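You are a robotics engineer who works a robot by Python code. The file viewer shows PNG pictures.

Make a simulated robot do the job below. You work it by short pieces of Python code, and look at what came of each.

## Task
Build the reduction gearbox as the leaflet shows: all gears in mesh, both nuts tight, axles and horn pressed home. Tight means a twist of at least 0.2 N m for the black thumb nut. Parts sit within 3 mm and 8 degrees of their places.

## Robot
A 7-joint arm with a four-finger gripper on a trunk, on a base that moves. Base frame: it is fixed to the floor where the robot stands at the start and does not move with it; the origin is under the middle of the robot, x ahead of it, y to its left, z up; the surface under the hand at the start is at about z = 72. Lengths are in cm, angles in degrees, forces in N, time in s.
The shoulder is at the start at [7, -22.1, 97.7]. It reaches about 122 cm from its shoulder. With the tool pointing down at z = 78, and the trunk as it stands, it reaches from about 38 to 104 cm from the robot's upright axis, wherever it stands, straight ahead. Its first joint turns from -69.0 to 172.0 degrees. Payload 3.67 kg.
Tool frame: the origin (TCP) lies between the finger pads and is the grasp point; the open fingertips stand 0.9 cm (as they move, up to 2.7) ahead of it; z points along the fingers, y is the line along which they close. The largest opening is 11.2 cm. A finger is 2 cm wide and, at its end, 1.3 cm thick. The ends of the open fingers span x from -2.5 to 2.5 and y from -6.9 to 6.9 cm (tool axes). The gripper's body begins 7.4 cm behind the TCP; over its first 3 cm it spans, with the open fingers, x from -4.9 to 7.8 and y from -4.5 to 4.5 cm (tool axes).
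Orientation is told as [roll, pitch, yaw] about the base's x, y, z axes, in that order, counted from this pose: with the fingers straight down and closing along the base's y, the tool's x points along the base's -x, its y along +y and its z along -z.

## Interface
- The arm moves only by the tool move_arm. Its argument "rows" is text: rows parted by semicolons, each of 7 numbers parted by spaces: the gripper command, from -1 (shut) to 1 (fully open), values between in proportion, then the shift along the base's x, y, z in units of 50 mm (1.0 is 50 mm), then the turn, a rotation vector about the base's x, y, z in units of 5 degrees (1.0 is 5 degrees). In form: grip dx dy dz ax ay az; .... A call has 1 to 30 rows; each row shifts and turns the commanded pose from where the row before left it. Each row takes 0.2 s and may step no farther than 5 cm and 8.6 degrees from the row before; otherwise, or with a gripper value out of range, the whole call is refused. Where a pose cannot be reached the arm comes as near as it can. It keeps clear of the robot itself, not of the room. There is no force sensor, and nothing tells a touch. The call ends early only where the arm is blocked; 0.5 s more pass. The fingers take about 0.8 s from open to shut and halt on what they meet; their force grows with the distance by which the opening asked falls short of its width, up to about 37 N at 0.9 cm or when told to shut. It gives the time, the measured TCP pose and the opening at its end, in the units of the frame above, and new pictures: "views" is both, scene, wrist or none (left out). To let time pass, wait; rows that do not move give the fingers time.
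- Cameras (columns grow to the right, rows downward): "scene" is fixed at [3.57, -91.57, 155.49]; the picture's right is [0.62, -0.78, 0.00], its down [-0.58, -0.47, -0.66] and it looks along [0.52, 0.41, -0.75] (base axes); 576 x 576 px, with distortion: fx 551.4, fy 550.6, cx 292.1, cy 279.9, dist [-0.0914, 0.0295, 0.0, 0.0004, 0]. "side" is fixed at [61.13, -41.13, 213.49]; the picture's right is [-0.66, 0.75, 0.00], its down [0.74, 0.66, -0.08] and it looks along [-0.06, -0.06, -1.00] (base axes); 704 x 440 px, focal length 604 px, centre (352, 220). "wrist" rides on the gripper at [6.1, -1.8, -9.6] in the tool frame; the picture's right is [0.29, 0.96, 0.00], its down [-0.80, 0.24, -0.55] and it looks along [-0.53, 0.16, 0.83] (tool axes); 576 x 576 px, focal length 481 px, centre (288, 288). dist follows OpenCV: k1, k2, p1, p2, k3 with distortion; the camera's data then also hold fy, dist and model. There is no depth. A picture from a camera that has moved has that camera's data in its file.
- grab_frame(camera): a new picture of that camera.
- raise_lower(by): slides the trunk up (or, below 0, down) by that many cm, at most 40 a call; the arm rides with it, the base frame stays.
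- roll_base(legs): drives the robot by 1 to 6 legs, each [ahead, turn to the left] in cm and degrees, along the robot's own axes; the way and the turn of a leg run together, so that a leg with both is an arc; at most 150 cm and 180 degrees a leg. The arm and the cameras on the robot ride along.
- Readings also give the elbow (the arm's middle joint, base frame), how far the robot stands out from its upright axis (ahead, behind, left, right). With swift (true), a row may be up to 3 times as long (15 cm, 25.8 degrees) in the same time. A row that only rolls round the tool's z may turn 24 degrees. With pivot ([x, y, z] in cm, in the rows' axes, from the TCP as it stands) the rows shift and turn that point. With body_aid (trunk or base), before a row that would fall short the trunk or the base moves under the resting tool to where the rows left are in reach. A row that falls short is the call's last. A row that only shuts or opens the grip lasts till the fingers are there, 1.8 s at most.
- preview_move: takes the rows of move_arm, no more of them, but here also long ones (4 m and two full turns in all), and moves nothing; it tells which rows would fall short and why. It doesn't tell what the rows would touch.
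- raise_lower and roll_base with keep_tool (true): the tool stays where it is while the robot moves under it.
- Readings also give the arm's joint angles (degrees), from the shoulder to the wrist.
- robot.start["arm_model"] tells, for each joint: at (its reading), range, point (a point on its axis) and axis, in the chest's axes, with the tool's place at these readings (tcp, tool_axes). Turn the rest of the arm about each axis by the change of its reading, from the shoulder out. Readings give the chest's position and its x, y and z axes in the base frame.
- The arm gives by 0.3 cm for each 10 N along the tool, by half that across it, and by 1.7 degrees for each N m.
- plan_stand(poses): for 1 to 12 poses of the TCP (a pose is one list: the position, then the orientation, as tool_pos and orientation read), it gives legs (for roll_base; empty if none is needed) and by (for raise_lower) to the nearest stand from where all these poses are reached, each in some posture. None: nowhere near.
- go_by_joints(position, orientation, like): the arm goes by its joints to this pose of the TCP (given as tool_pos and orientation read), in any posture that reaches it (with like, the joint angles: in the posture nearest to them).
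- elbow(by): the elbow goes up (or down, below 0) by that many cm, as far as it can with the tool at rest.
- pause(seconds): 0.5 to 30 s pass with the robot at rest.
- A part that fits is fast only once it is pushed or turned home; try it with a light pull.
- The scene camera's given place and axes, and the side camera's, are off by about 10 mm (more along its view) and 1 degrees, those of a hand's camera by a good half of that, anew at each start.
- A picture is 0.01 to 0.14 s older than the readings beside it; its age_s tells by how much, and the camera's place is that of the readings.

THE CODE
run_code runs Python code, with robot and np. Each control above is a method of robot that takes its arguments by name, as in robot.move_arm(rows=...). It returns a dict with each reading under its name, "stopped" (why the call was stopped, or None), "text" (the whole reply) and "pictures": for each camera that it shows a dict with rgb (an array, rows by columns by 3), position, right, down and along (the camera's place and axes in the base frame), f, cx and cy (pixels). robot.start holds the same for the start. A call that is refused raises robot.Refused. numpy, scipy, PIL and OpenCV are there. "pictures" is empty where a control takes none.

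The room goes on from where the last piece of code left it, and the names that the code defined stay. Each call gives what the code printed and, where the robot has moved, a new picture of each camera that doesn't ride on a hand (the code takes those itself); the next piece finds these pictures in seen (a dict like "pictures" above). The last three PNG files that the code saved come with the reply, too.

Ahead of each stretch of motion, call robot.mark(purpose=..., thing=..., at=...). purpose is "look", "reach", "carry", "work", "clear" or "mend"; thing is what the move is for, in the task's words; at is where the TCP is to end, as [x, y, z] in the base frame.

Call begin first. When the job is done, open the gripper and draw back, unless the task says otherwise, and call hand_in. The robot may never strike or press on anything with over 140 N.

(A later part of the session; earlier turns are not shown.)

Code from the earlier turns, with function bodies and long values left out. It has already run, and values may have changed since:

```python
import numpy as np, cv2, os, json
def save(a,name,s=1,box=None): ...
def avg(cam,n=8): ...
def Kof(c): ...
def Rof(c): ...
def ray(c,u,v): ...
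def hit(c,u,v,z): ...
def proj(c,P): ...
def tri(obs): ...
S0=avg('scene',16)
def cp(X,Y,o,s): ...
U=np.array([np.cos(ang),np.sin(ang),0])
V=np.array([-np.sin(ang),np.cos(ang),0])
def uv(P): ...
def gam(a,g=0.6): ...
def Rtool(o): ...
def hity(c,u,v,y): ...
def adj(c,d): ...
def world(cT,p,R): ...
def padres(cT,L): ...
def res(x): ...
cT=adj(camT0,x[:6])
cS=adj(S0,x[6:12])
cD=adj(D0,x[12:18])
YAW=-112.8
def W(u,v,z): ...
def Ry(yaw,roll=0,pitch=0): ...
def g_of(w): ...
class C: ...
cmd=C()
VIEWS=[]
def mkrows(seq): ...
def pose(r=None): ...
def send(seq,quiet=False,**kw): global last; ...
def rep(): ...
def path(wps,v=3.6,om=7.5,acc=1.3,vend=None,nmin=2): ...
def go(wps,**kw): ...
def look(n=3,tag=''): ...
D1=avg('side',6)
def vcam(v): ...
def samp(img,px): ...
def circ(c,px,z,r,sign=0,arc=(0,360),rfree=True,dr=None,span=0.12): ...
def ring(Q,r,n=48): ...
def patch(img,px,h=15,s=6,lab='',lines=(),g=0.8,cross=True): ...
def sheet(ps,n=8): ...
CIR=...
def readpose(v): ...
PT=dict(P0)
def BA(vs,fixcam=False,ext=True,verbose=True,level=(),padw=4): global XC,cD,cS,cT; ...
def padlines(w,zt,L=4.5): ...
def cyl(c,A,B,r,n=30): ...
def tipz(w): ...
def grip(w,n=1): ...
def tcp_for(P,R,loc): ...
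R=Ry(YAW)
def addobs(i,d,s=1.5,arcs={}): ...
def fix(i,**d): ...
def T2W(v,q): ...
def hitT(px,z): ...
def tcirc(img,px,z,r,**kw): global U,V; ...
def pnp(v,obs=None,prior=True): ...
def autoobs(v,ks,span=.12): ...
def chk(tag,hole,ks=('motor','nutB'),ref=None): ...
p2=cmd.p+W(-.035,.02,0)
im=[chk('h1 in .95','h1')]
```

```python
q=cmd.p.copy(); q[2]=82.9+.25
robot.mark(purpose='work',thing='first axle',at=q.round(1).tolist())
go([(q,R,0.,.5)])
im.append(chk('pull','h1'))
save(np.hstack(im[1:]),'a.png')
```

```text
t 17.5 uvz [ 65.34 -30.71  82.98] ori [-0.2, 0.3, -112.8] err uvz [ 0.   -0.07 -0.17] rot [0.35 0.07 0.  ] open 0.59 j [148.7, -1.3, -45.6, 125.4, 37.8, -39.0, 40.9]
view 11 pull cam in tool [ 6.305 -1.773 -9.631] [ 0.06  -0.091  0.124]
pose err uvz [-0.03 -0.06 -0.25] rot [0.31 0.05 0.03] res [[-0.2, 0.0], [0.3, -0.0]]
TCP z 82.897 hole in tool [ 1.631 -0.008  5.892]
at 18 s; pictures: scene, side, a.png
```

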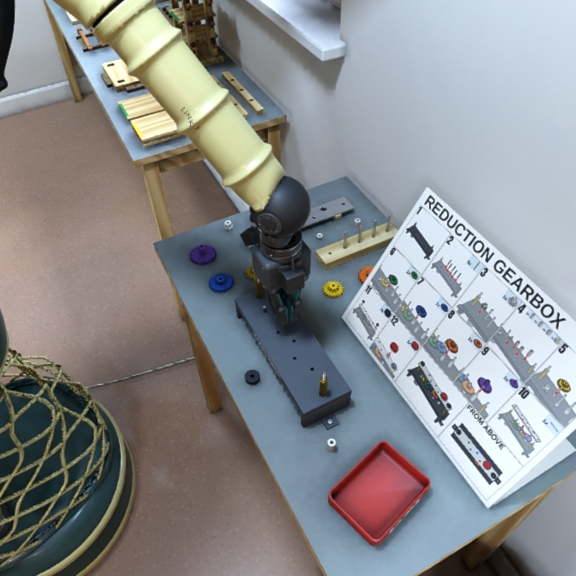

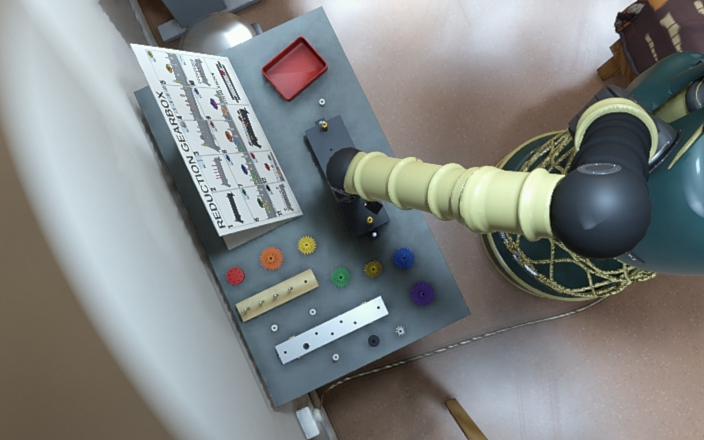

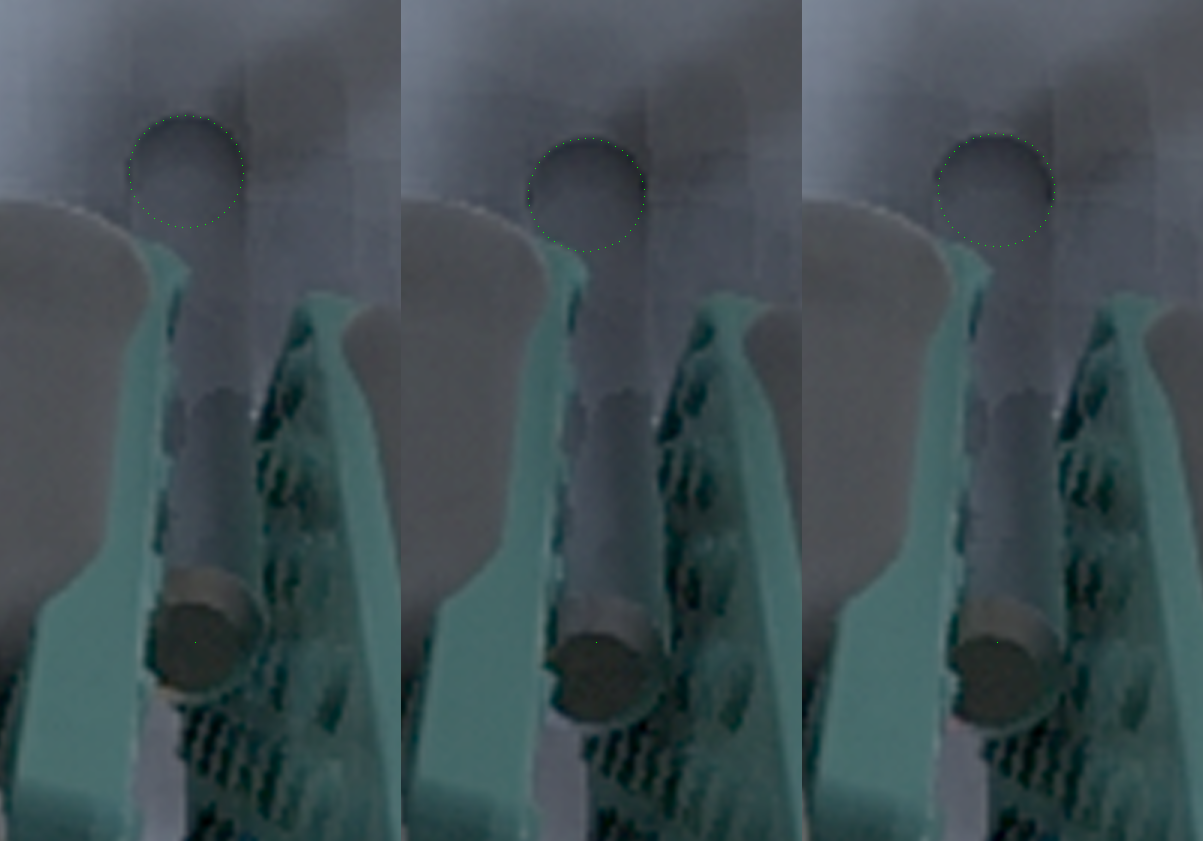

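```python
OFF=W(-.04,-0.04,-0.01)
def pick_axle(i,viaz=88):
    R=Ry(YAW); a=PT[f'ax{i}'].copy(); a[2]=78.66
    tg=tcp_for(a,R,(1.68,0,0.9))
    robot.mark(purpose='clear',thing='axle',at=(cmd.p+[0,0,3.3]).round(1).tolist())
    p0=cmd.p.copy(); R0_=cmd.R.copy()
    send([(p0,R0_,1.6)],quiet=True)
    robot.mark(purpose='reach',thing='axle',at=tg.round(1).tolist())
    u0,v0,_=uv(p0); u1,v1,_=uv(tg)
    seq=path([(p0+[0,0,3.2],R0_,1.8,2.2),(W(u0+5,v0*.6+v1*.4,viaz),R,2.),(W(79,-19.8,viaz-1),R,2.),(tg+[0,0,3.2],R,2.),(tg,R,1.8,1.5)])
    send(seq+[(tg,R,0.)])
def carry_axle(i,yaw=YAW,h=1.2):
    R=Ry(YAW); R2=Ry(yaw); p0=cmd.p.copy()
    fin=tcp_for(PT[f'h{i}'],R2,(1.66,-.02,7.15))
    robot.mark(purpose='carry',thing='axle',at=(fin-[0,0,1]).round(1).tolist())
    u1,v1,_=uv(fin)
    go([(p0+[0,0,3],R,0.,2.0),(W(78,-20.5,87.5),R,0.),(W(u1+4,v1+2.5,88),R2,0.),(fin+[0,0,h],R2,0.,2.)])
def aim_axle(i,ks,save_=True):
    v=look(tag=f'hover h{i}'); ps=autoobs(v,ks)
    c=vcam(v); k=f'h{i}'; a0=np.degrees(np.arctan2(v['cR'][:,0]@V,v['cR'][:,0]@U))
    if v['obs']: pnp(v)
    c=vcam(v)
    px,Q,r=circ(c,proj(c,PT[k])[0],77.01,.305,1,arc=(a0-95,a0+95),rfree=False); Lh=proj(c,ring(Q,r))
    pxt,Qt,rt,Lt=tcirc(v['rgb'],(292.4,153.3),7.1,.295,arc=(-95,95),span=.06,rfree=False)
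    Qt=Qt+[0,0,.05]; d=Q-T2W(v,Qt)
    print('hole',uv(Q),'map',uv(PT[k]),'tip',Qt.round(3),'d',uv(d))
    save(np.hstack([patch(v['rgb'],(294,195),h=70,s=6,lines=[Lh,Lt,proj(cT,[(1.628,-.006,.9)])],cross=False,g=.5)[:,220:-220],cv2.resize(gam(v,.8),(841,841))]),'a.png')
    if ps: save(sheet(ps),'b.png')
    return d
pick_axle(2); carry_axle(2)
d=aim_axle(2,['motor','nutB'])
```

```text
t 23.3 uvz [ 87.1  -18.51  79.66] ori [-0.1, 0.1, -112.9] err uvz [ 0.01 -0.11  0.09] rot [ 0.13  0.05 -0.1 ] open 0.57 j [130.9, -4.4, -39.0, 96.4, 41.2, -51.4, 58.8]
t 26.6 uvz [ 63.73 -33.47  85.37] ori [-0.2, 0.2, -112.7] err uvz [-0.01 -0.05 -0.  ] rot [0.26 0.11 0.1 ] open 0.57 j [150.9, -1.2, -49.3, 125.9, 35.6, -40.9, 39.1]
view 12 hover h2 cam in tool [ 6.248 -1.863 -9.462] [ 0.105 -0.093  0.123]
pose err uvz [-0.04  0.   -0.06] rot [ 0.13  0.06 -0.02] res [[0.0, 0.0]]
hole [ 63.68 -31.8   77.01] map [ 63.68 -31.8   77.01] tip [ 1.693 -0.044  7.15 ] d [ 0.04 -0.08 -1.16]
at 27 s; pictures: scene, side, a.png, b.png
```

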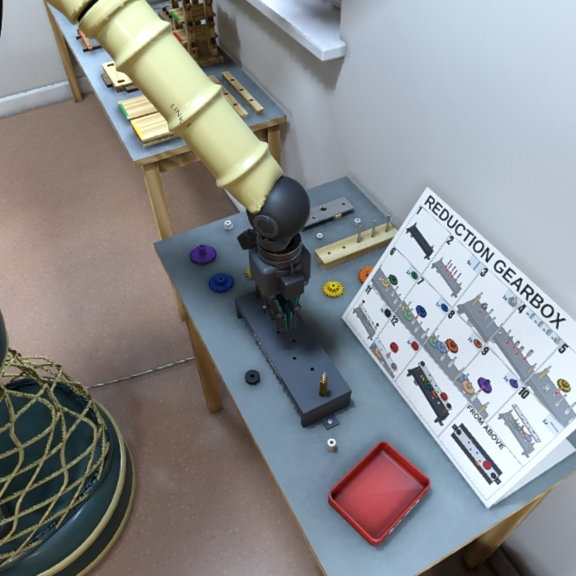

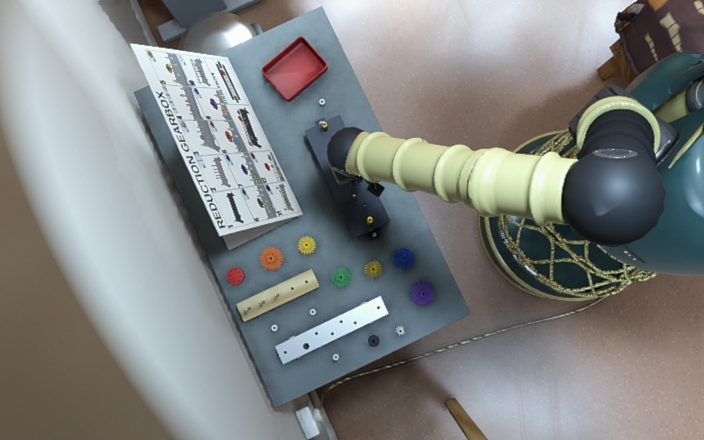

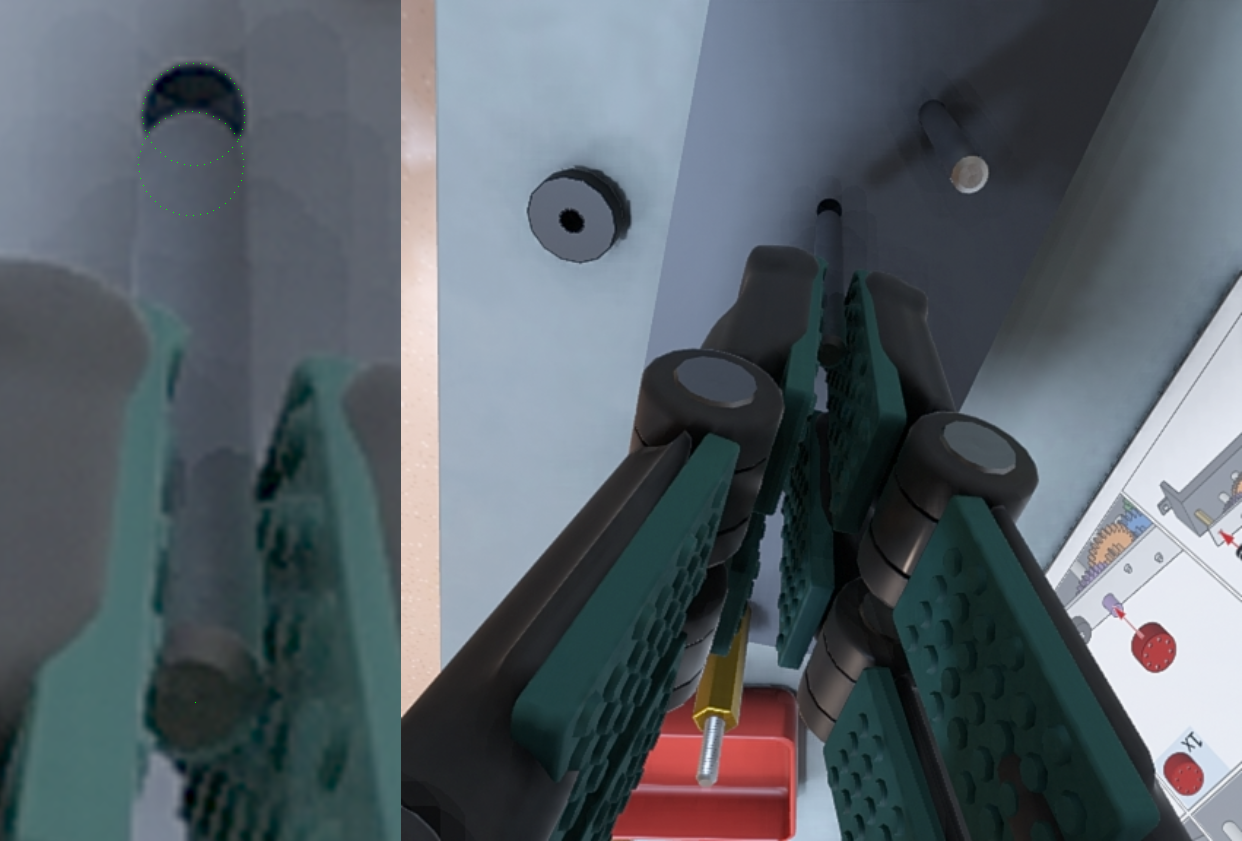

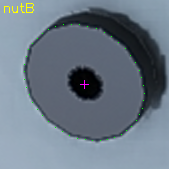

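```python
def press_axle(i,d,ks,zc=82.2):
    R=cmd.R.copy(); p1=cmd.p+d-W(.025,-.025,0)
    q=p1.copy(); q[2]=zc
    robot.mark(purpose='work',thing='axle',at=(q+[0,0,.9]).round(1).tolist())
    go([(p1+[0,0,.45],R,0.,.6),(p1-[0,0,.4],R,0.,.3),(q,R,0.,.4)])
    v=look(tag=f'pressed h{i}'); ps=autoobs(v,ks)
    if v['obs']: pnp(v,prior=False)
    L=[proj(vcam(v),ring(PT[f'h{i}'],.305)),proj(cT,[(1.628,-.006,.9)])]
    print('TCP z',v['pe'][2].round(3),'hole in tool',((PT[f'h{i}']-v['pe'])@v['Re']).round(3))
    save(np.hstack([patch(VIEWS[-2]['rgb'],(294,205),h=70,s=6,lines=L[1:],cross=False,g=.5)[:,220:-220],patch(v['rgb'],(294,205),h=70,s=6,lines=L,cross=False,g=.5)[:,220:-220]]),'c.png')
press_axle(2,d,['nutB'])
```

```text
t 28.8 uvz [ 63.63 -33.56  82.97] ori [0.2, 0.5, -112.9] err uvz [-0.13 -0.07  0.77] rot [ 0.38 -0.38 -0.1 ] open 0.57 j [150.1, 1.3, -47.9, 126.5, 36.9, -37.5, 38.0]
view 13 pressed h2 cam in tool [ 6.218 -1.788 -9.512] [-0.044 -0.002 -0.012]
pose err uvz [-0.06  0.    0.71] rot [ 0.37 -0.42 -0.1 ] res [[0.1, -0.0]]
TCP z 82.913 hole in tool [ 1.627 -0.043  5.914]
at 29 s; pictures: scene, side, c.png
```

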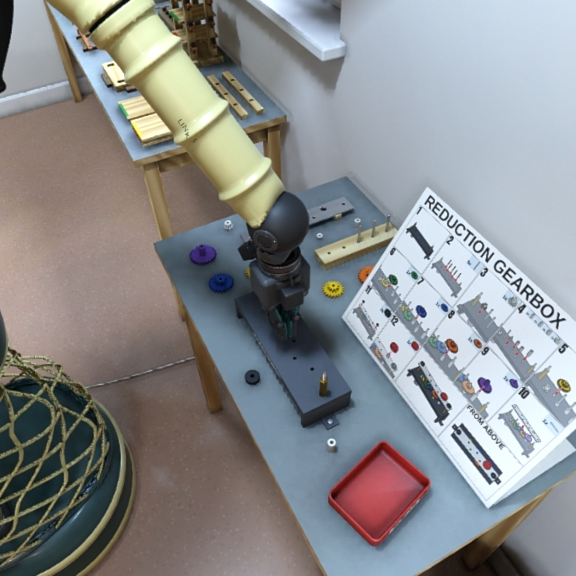

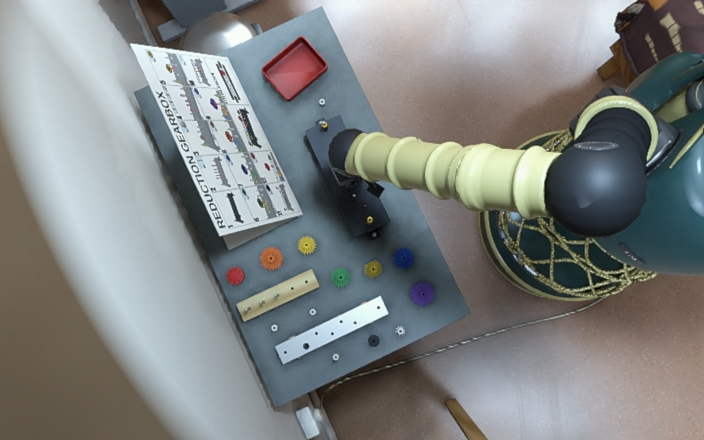

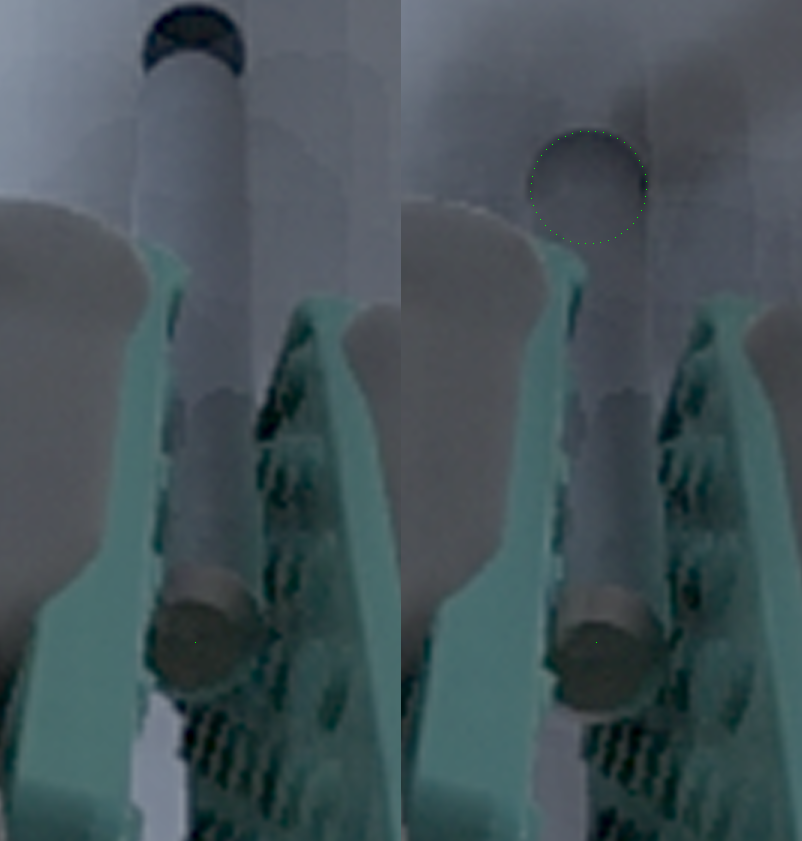

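```python
def pull_ok(ks):
    z0=VIEWS[-1]['pe'][2]; q=cmd.p.copy(); q[2]=z0+.25
    go([(q,cmd.R.copy(),0.,.5)])
    v=look(tag='pull'); autoobs(v,ks)
    if v['obs']: pnp(v,prior=False)
    dz=v['pe'][2]-z0; print('rose by',round(dz,3)); return dz<.13
if pull_ok(['nutB']):
    pick_axle(3); carry_axle(3)
    d=aim_axle(3,['nutB'])
```

```text
t 29.6 uvz [ 63.65 -33.54  82.97] ori [0.0, 0.1, -112.8] err uvz [-0.1  -0.06 -0.19] rot [ 0.09 -0.04 -0.  ] open 0.57 j [150.0, 0.8, -48.0, 126.5, 36.7, -37.7, 38.3]
view 14 pull cam in tool [ 6.19  -1.803 -9.499] [ 0.057 -0.005  0.113]
pose err uvz [-0.04  0.01 -0.26] rot [ 0.1  -0.04 -0.06] res [[0.1, -0.0]]
rose by -0.013
t 34.2 uvz [ 90.63 -18.5   79.45] ori [-0.1, 0.1, -112.8] err uvz [-0.05 -0.07 -0.12] rot [0.13 0.05 0.  ] open 0.61 j [128.2, -3.1, -39.9, 90.4, 40.9, -54.3, 60.5]
t 37.6 uvz [ 65.29 -36.5   85.32] ori [-0.1, 0.1, -112.8] err uvz [-0.04 -0.07 -0.05] rot [0.13 0.05 0.  ] open 0.61 j [150.0, 1.9, -51.2, 122.6, 34.2, -41.6, 38.3]
view 15 hover h3 cam in tool [ 6.011 -1.81  -9.666] [0.076 0.075 0.051]
pose err uvz [-0.04 -0.07 -0.03] rot [ 0.12  0.03 -0.06] res [[0.0, -0.0]]
hole [ 65.28 -34.8   77.01] map [ 65.27 -34.81  77.01] tip [ 1.78  -0.039  7.15 ] d [ 0.04 -0.1  -1.19]
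at 38 s; pictures: scene, side, a.png, b.png
```

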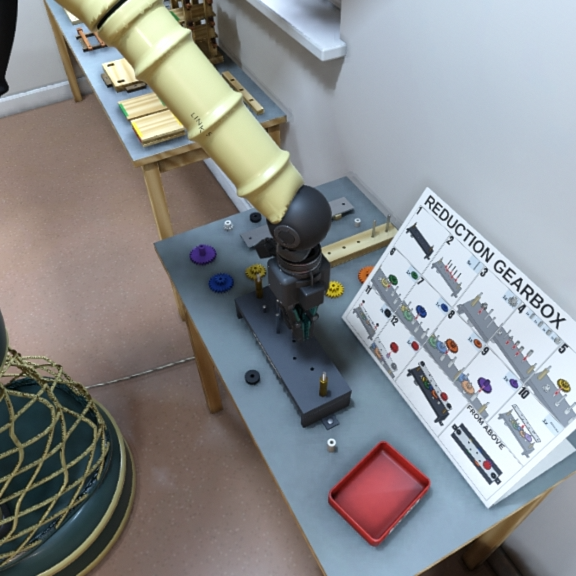

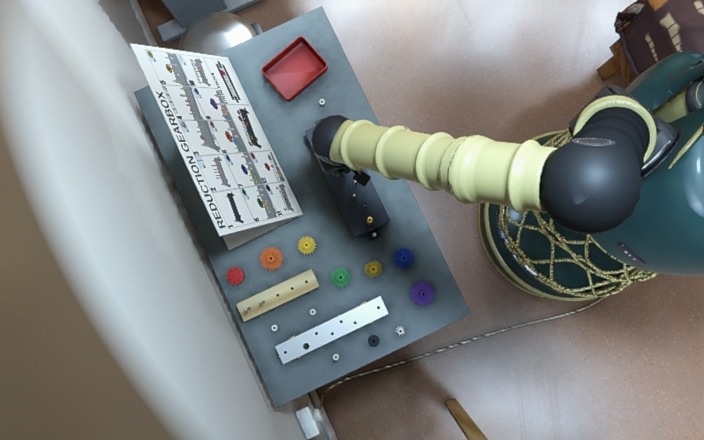

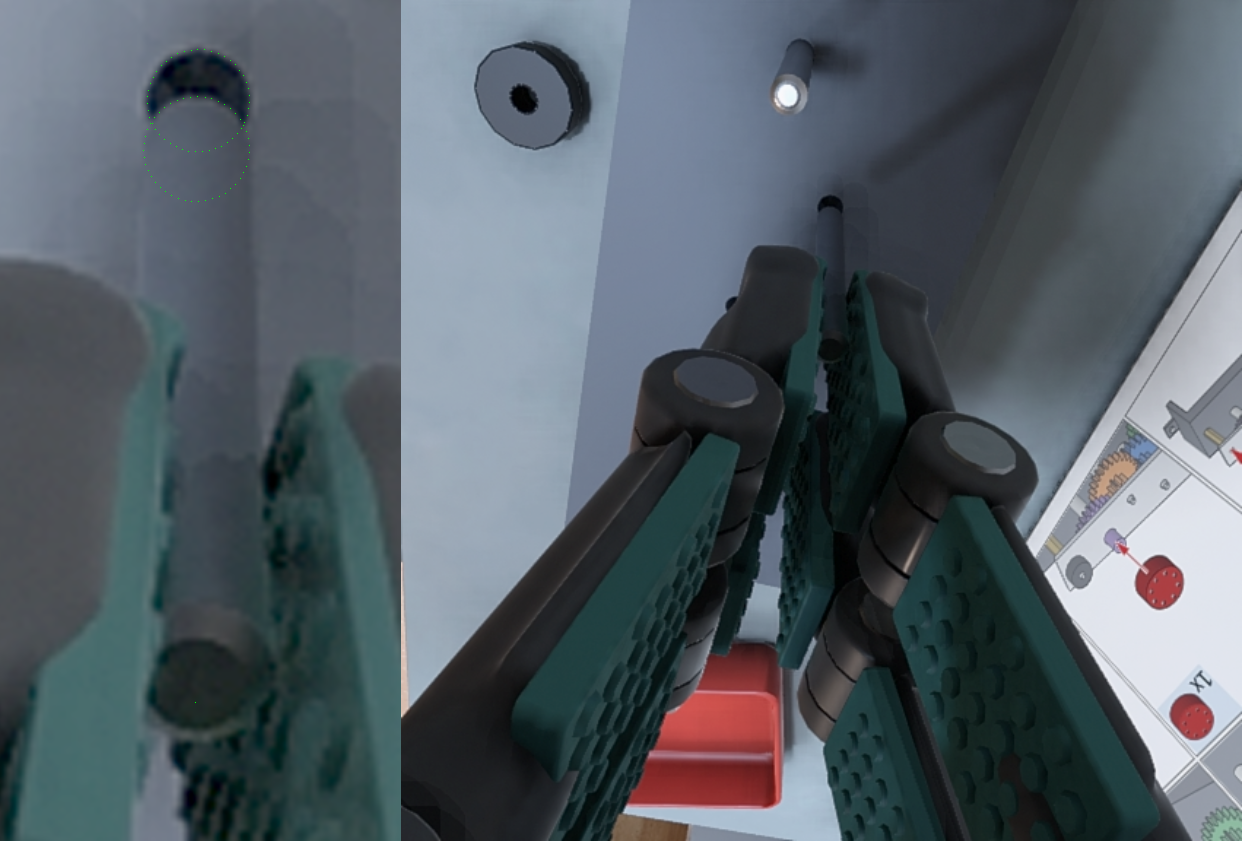

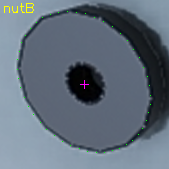

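```python
press_axle(3,d,['nutB'],zc=82.15)
ok=pull_ok(['nutB'])
im1=cv2.resize(gam(D1)[370:440,280:360],None,fx=10,fy=10,interpolation=cv2.INTER_CUBIC)
L=[]
for uu in(102,104,106):
    L.append(proj(cD,[W(uu,vv,0) for vv in np.linspace(10,45,60)]))
im1=patch(D1['rgb'],(320,405),h=35,s=10,lines=L,cross=False,g=.6)
L=[]
for uu in(102,104,106):
    L.append(proj(cS,[W(uu,vv,0) for vv in np.linspace(70,140,80)]))
im2=patch(S0['rgb'],(230,185),h=35,s=10,lines=L,cross=False,g=.6)
save(np.hstack([im1,im2]),'a.png')
```

```text
t 39.9 uvz [ 65.35 -36.56  82.92] ori [0.1, 0.6, -112.7] err uvz [ 0.01 -0.06  0.77] rot [ 0.51 -0.32  0.1 ] open 0.61 j [149.0, 4.3, -49.8, 122.9, 35.2, -38.9, 37.3]
view 16 pressed h3 cam in tool [ 6.205 -1.821 -9.689] [ 0.109  0.075 -0.021]
pose err uvz [-0.03 -0.05  0.83] rot [ 0.56 -0.28  0.12] res [[-0.0, 0.0]]
TCP z 82.977 hole in tool [ 1.68  -0.048  5.98 ]
t 40.6 uvz [ 65.35 -36.55  82.93] ori [-0.2, 0.1, -112.7] err uvz [ 0.01 -0.05 -0.3 ] rot [0.17 0.15 0.1 ] open 0.61 j [149.0, 3.7, -49.9, 123.1, 35.0, -39.0, 37.6]
view 17 pull cam in tool [ 6.096 -1.905 -9.763] [0.022 0.287 0.133]
pose err uvz [-0.01 -0.04 -0.24] rot [0.3  0.08 0.03] res [[0.0, 0.0]]
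rose by 0.01
at 41 s; pictures: scene, side, c.png, a.png
```

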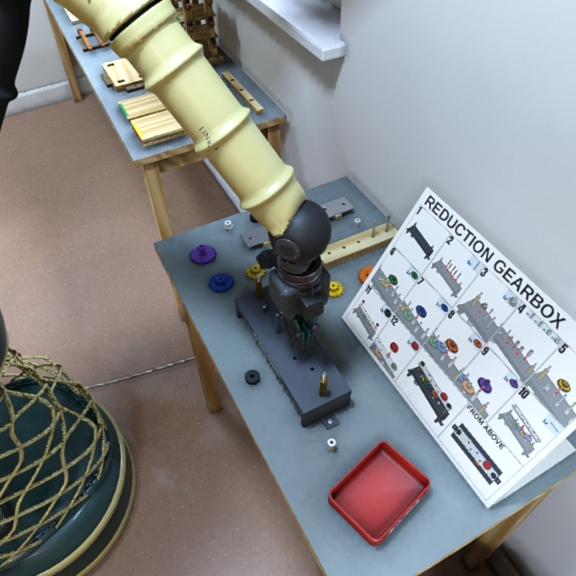

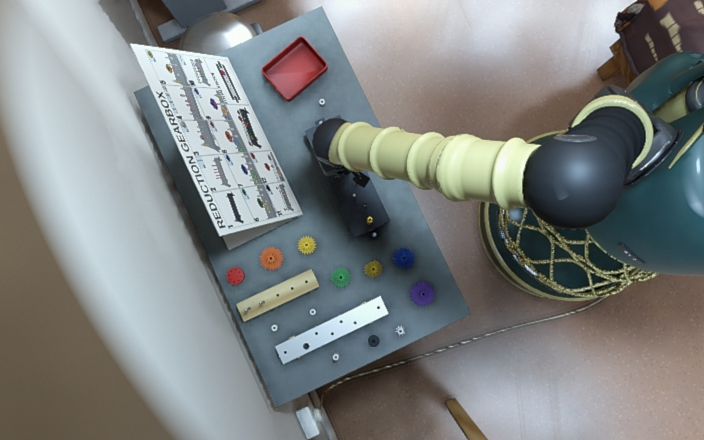

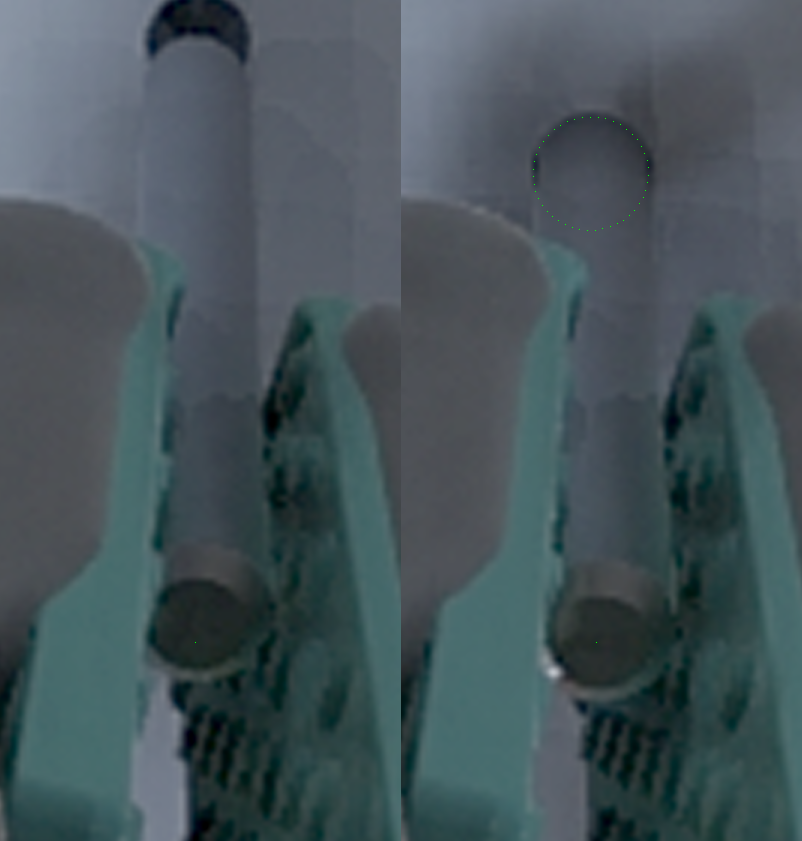

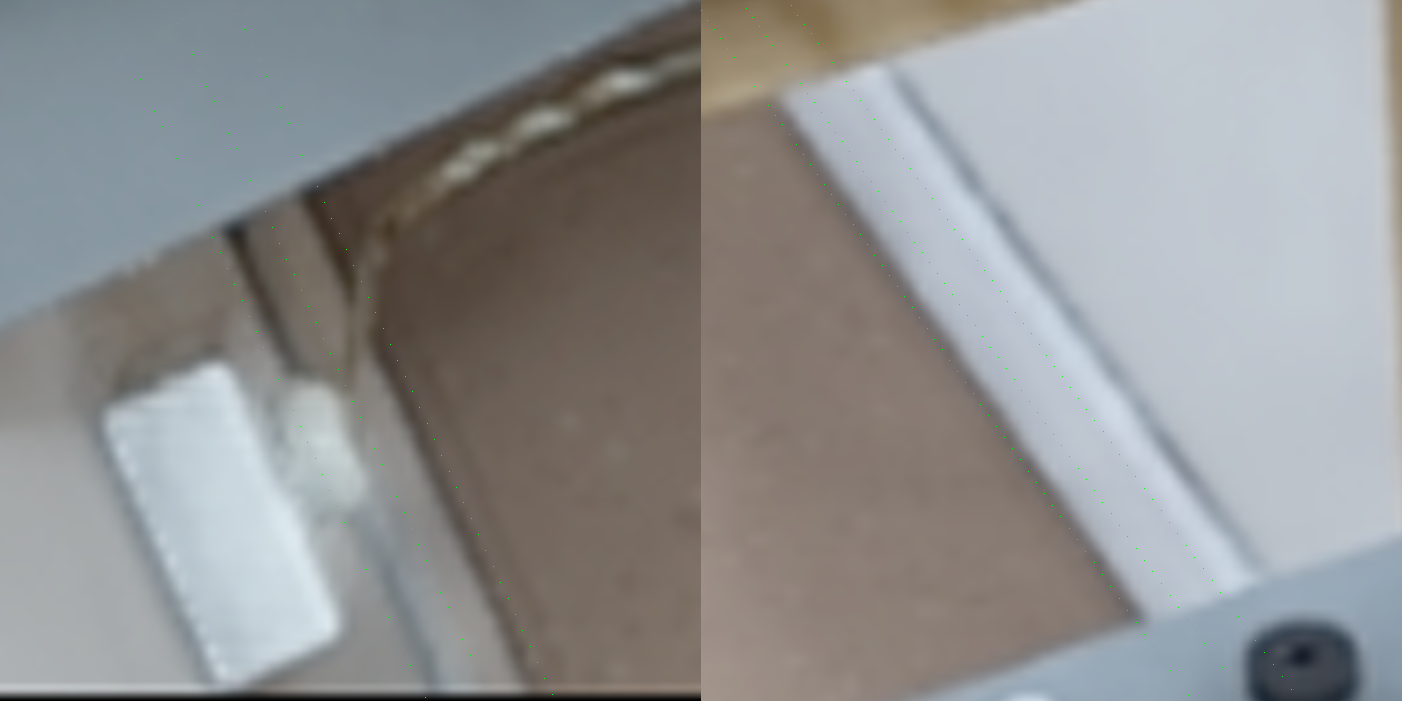

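```python
OFF=W(-.04,-0.02,-0.03)
pick_axle(4); carry_axle(4)
d=aim_axle(4,[])
```

```text
t 45.5 uvz [ 94.23 -18.45  79.68] ori [0.1, 0.1, -112.8] err uvz [-0.01  0.01  0.09] rot [ 0.05 -0.13 -0.  ] open 0.6 j [125.6, -1.4, -40.2, 84.1, 40.1, -56.6, 62.8]
t 49.3 uvz [ 63.57 -39.75  85.31] ori [-0.1, 0.0, -112.8] err uvz [-0.13 -0.08 -0.08] rot [ 0.04  0.09 -0.  ] open 0.6 j [151.0, 4.1, -53.9, 123.1, 32.8, -40.8, 35.6]
view 18 hover h4 cam in tool [ 5.996 -1.778 -9.707] [ 0.051  0.018 -0.023]
hole [ 63.61 -38.16  77.01] map [ 63.64 -38.03  77.01] tip [ 1.667 -0.041  7.15 ] d [ 0.08 -0.01 -1.21]
at 49 s; pictures: scene, side, a.png
```

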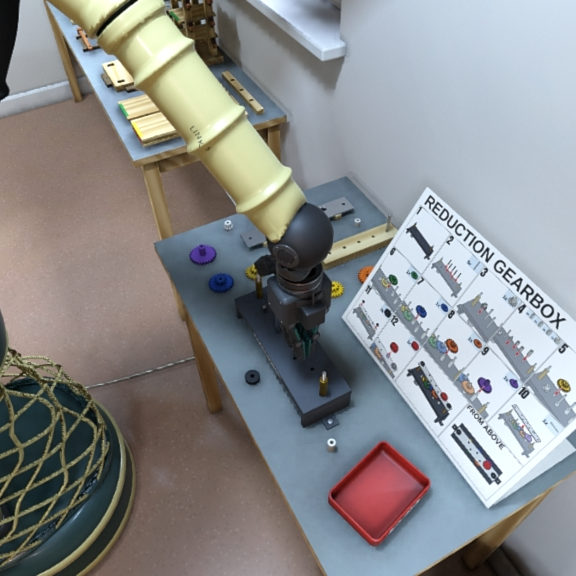

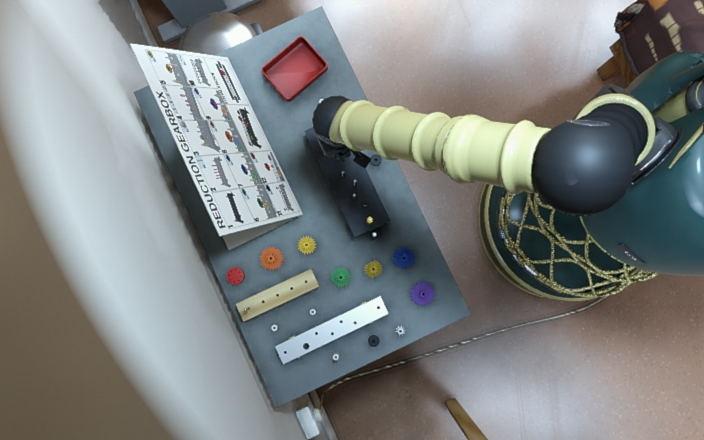

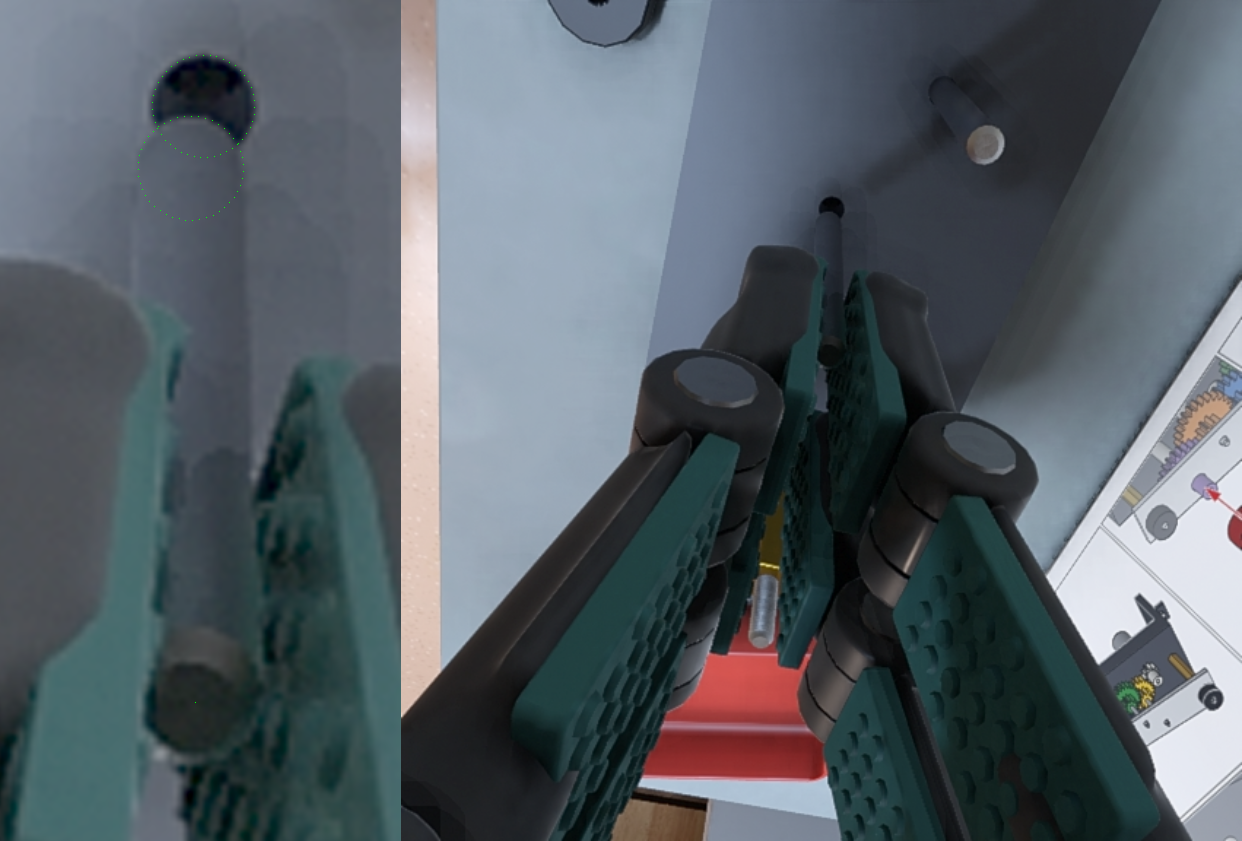

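```python
v=VIEWS[-1]; v['obs']['h4']=tuple(proj(vcam(v),W(63.61,-38.16,77.01))[0]); pnp(v)
px,Q,r=circ(vcam(v),cp(985-401,146,(0,0),841/576),82.2,.21,0); print(uv(Q),r); PT['t3']=Q; CIR['t3']=(82.2,r,0)
press_axle(4,d,['t3'],zc=82.15)
ok=pull_ok(['t3'])
if ok:
    pick_axle(5); carry_axle(5,yaw=YAW+40)
    d=aim_axle(5,[])
```

```text
pose err uvz [-0.09 -0.02 -0.03] rot [ 0.06  0.05 -0.03] res [[0.0, -0.1]]
[ 65.35 -34.87  82.2 ] 0.23104225122975203
t 51.4 uvz [ 63.62 -39.7   82.98] ori [0.0, 0.6, -112.7] err uvz [-0.14 -0.04  0.83] rot [ 0.55 -0.23  0.1 ] open 0.6 j [150.0, 6.5, -52.5, 123.3, 33.7, -38.2, 34.9]
view 19 pressed h4 cam in tool [ 6.116 -1.736 -9.496] [ 0.153 -0.08  -0.008]
pose err uvz [-0.07 -0.01  0.79] rot [ 0.55 -0.15  0.1 ] res [[0.0, -0.0]]
TCP z 82.942 hole in tool [ 1.581 -0.042  5.946]
t 52.1 uvz [ 63.63 -39.67  82.99] ori [-0.3, 0.1, -112.7] err uvz [-0.14 -0.02 -0.2 ] rot [0.21 0.24 0.1 ] open 0.6 j [150.0, 5.9, -52.6, 123.5, 33.6, -38.2, 35.1]
view 20 pull cam in tool [ 6.034 -1.732 -9.571] [ 0.063 -0.039 -0.009]
pose err uvz [-0.07  0.01 -0.21] rot [0.2  0.27 0.1 ] res [[0.0, -0.0]]
rose by 0.038
t 57.8 uvz [ 97.76 -18.46  79.65] ori [-0.2, 0.1, -112.8] err uvz [-0.1   0.01  0.06] rot [0.17 0.15 0.  ] open 0.6 j [122.6, 0.4, -40.7, 77.0, 39.2, -60.0, 65.3]
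t 62.1 uvz [ 66.29 -42.64  85.37] ori [-0.2, 0.2, -72.9] err uvz [-0.06 -0.05 -0.02] rot [ 0.13  0.25 -0.1 ] open 0.6 j [156.3, 12.2, -50.2, 118.0, 17.0, -38.9, 8.9]
view 21 hover h5 cam in tool [ 6.138 -1.818 -9.642] [-0.012 -0.078 -0.069]
hole [ 65.24 -41.43  77.01] map [ 65.23 -41.35  77.01] tip [ 1.61  -0.016  7.15 ] d [ 0.   -0.01 -1.24]
at 62 s; pictures: scene, side, c.png, a.png
```

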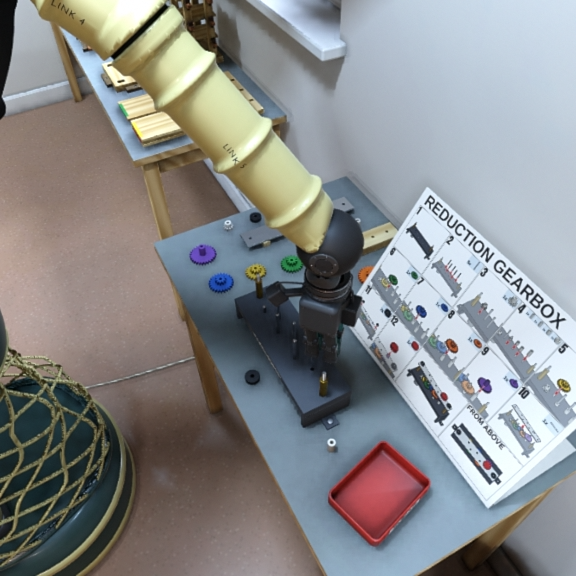

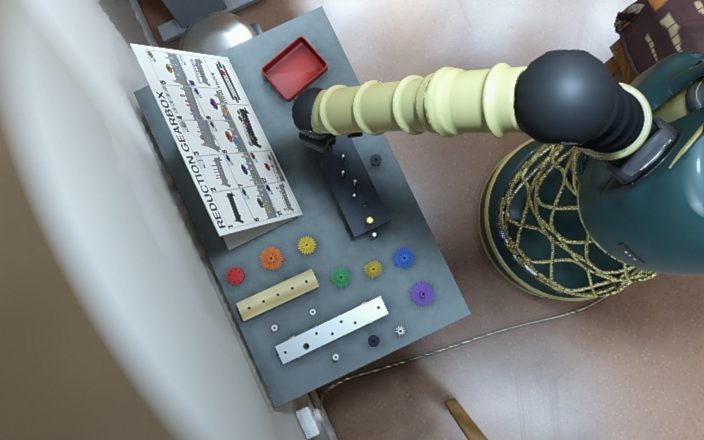

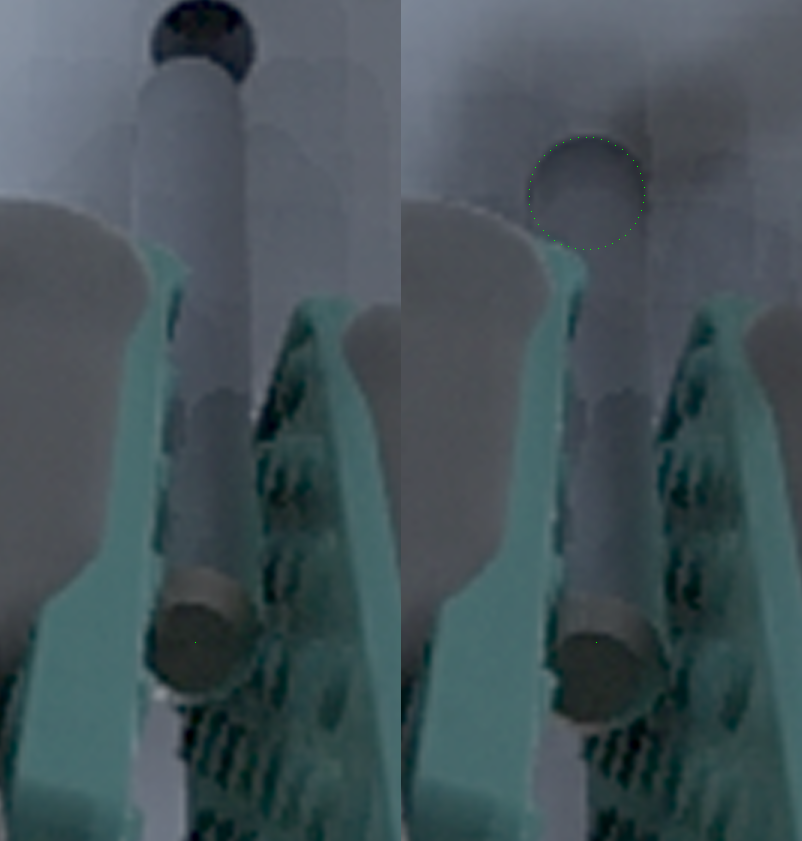

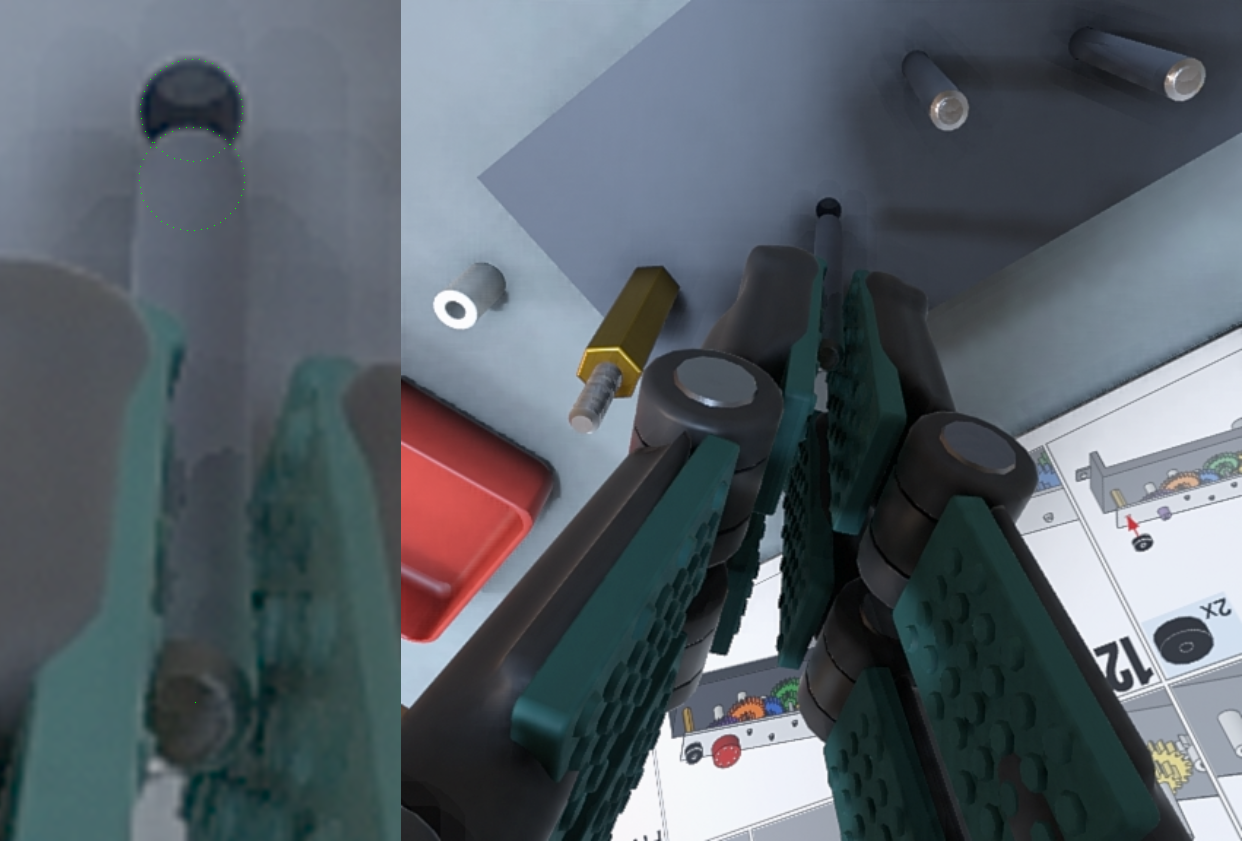

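```python
v=VIEWS[-1]; v['obs']['h5']=tuple(proj(vcam(v),W(65.24,-41.43,77.01))[0])
CIR['sp3']=(74.2,.7,-1); CIR['t4']=(82.2,.23,0); CIR['studB']=(83.3,.2,0)
ps=addobs(21,dict(sp3=(455-401,309),t4=(950-401,111),t3=(1185-401,79),studB=(584-401,421),bc4=(478-401,178)),s=841/576)
save(sheet(ps),'b.png')
PT['t4']=hit(vcam(v),*v['obs']['t4'],82.2)
pnp(v,{k:v['obs'][k] for k in['h5','bc4']})
PT['t4']=hit(vcam(v),*v['obs']['t4'],82.2); PT['sp3']=hit(vcam(v),*v['obs']['sp3'],74.2); print(uv(PT['t4']),uv(PT['sp3']))
press_axle(5,d+W(.015,-.015,0),['t4','sp3'],zc=82.15)
ok=pull_ok(['t4','sp3'])
```

```text
21 sp3 [ 62.13 -53.34  74.2 ] 0.658
21 t4 [ 63.7  -38.12  82.2 ] 0.254
21 t3 [ 65.32 -34.75  82.2 ] 0.231
21 studB [ 64.45 -46.48  83.3 ] 0.194
pose err uvz [-0.08  0.01  0.02] rot [ 0.08  0.11 -0.1 ] res [[0.2, 0.1], [-0.1, -0.2]]
[ 63.7  -38.04  82.2 ] [ 62.08 -53.27  74.2 ]
t 64.2 uvz [ 66.23 -42.56  82.96] ori [-0.1, 0.5, -72.7] err uvz [-0.12  0.03  0.81] rot [0.45 0.24 0.1 ] open 0.6 j [154.9, 14.2, -49.3, 118.2, 17.3, -36.8, 8.6]
view 22 pressed h5 cam in tool [ 6.086 -1.698 -9.604] [0.1   0.085 0.087]
pose err uvz [-0.04 -0.02  0.79] rot [0.51 0.29 0.03] res [[-0.0, 0.1], [0.0, -0.1]]
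TCP z 82.94 hole in tool [ 1.593 -0.008  5.944]
t 64.9 uvz [ 66.19 -42.55  82.97] ori [-0.1, 0.1, -72.8] err uvz [-0.16  0.04 -0.22] rot [0.07 0.13 0.  ] open 0.6 j [154.9, 13.7, -49.6, 118.5, 18.0, -36.7, 8.0]
view 23 pull cam in tool [ 5.874 -1.69  -9.727] [0.028 0.259 0.013]
pose err uvz [-0.11  0.02 -0.26] rot [0.18 0.14 0.07] res [[-0.0, -0.1], [0.1, 0.1]]
rose by -0.008
at 65 s; pictures: scene, side, b.png, c.png
```

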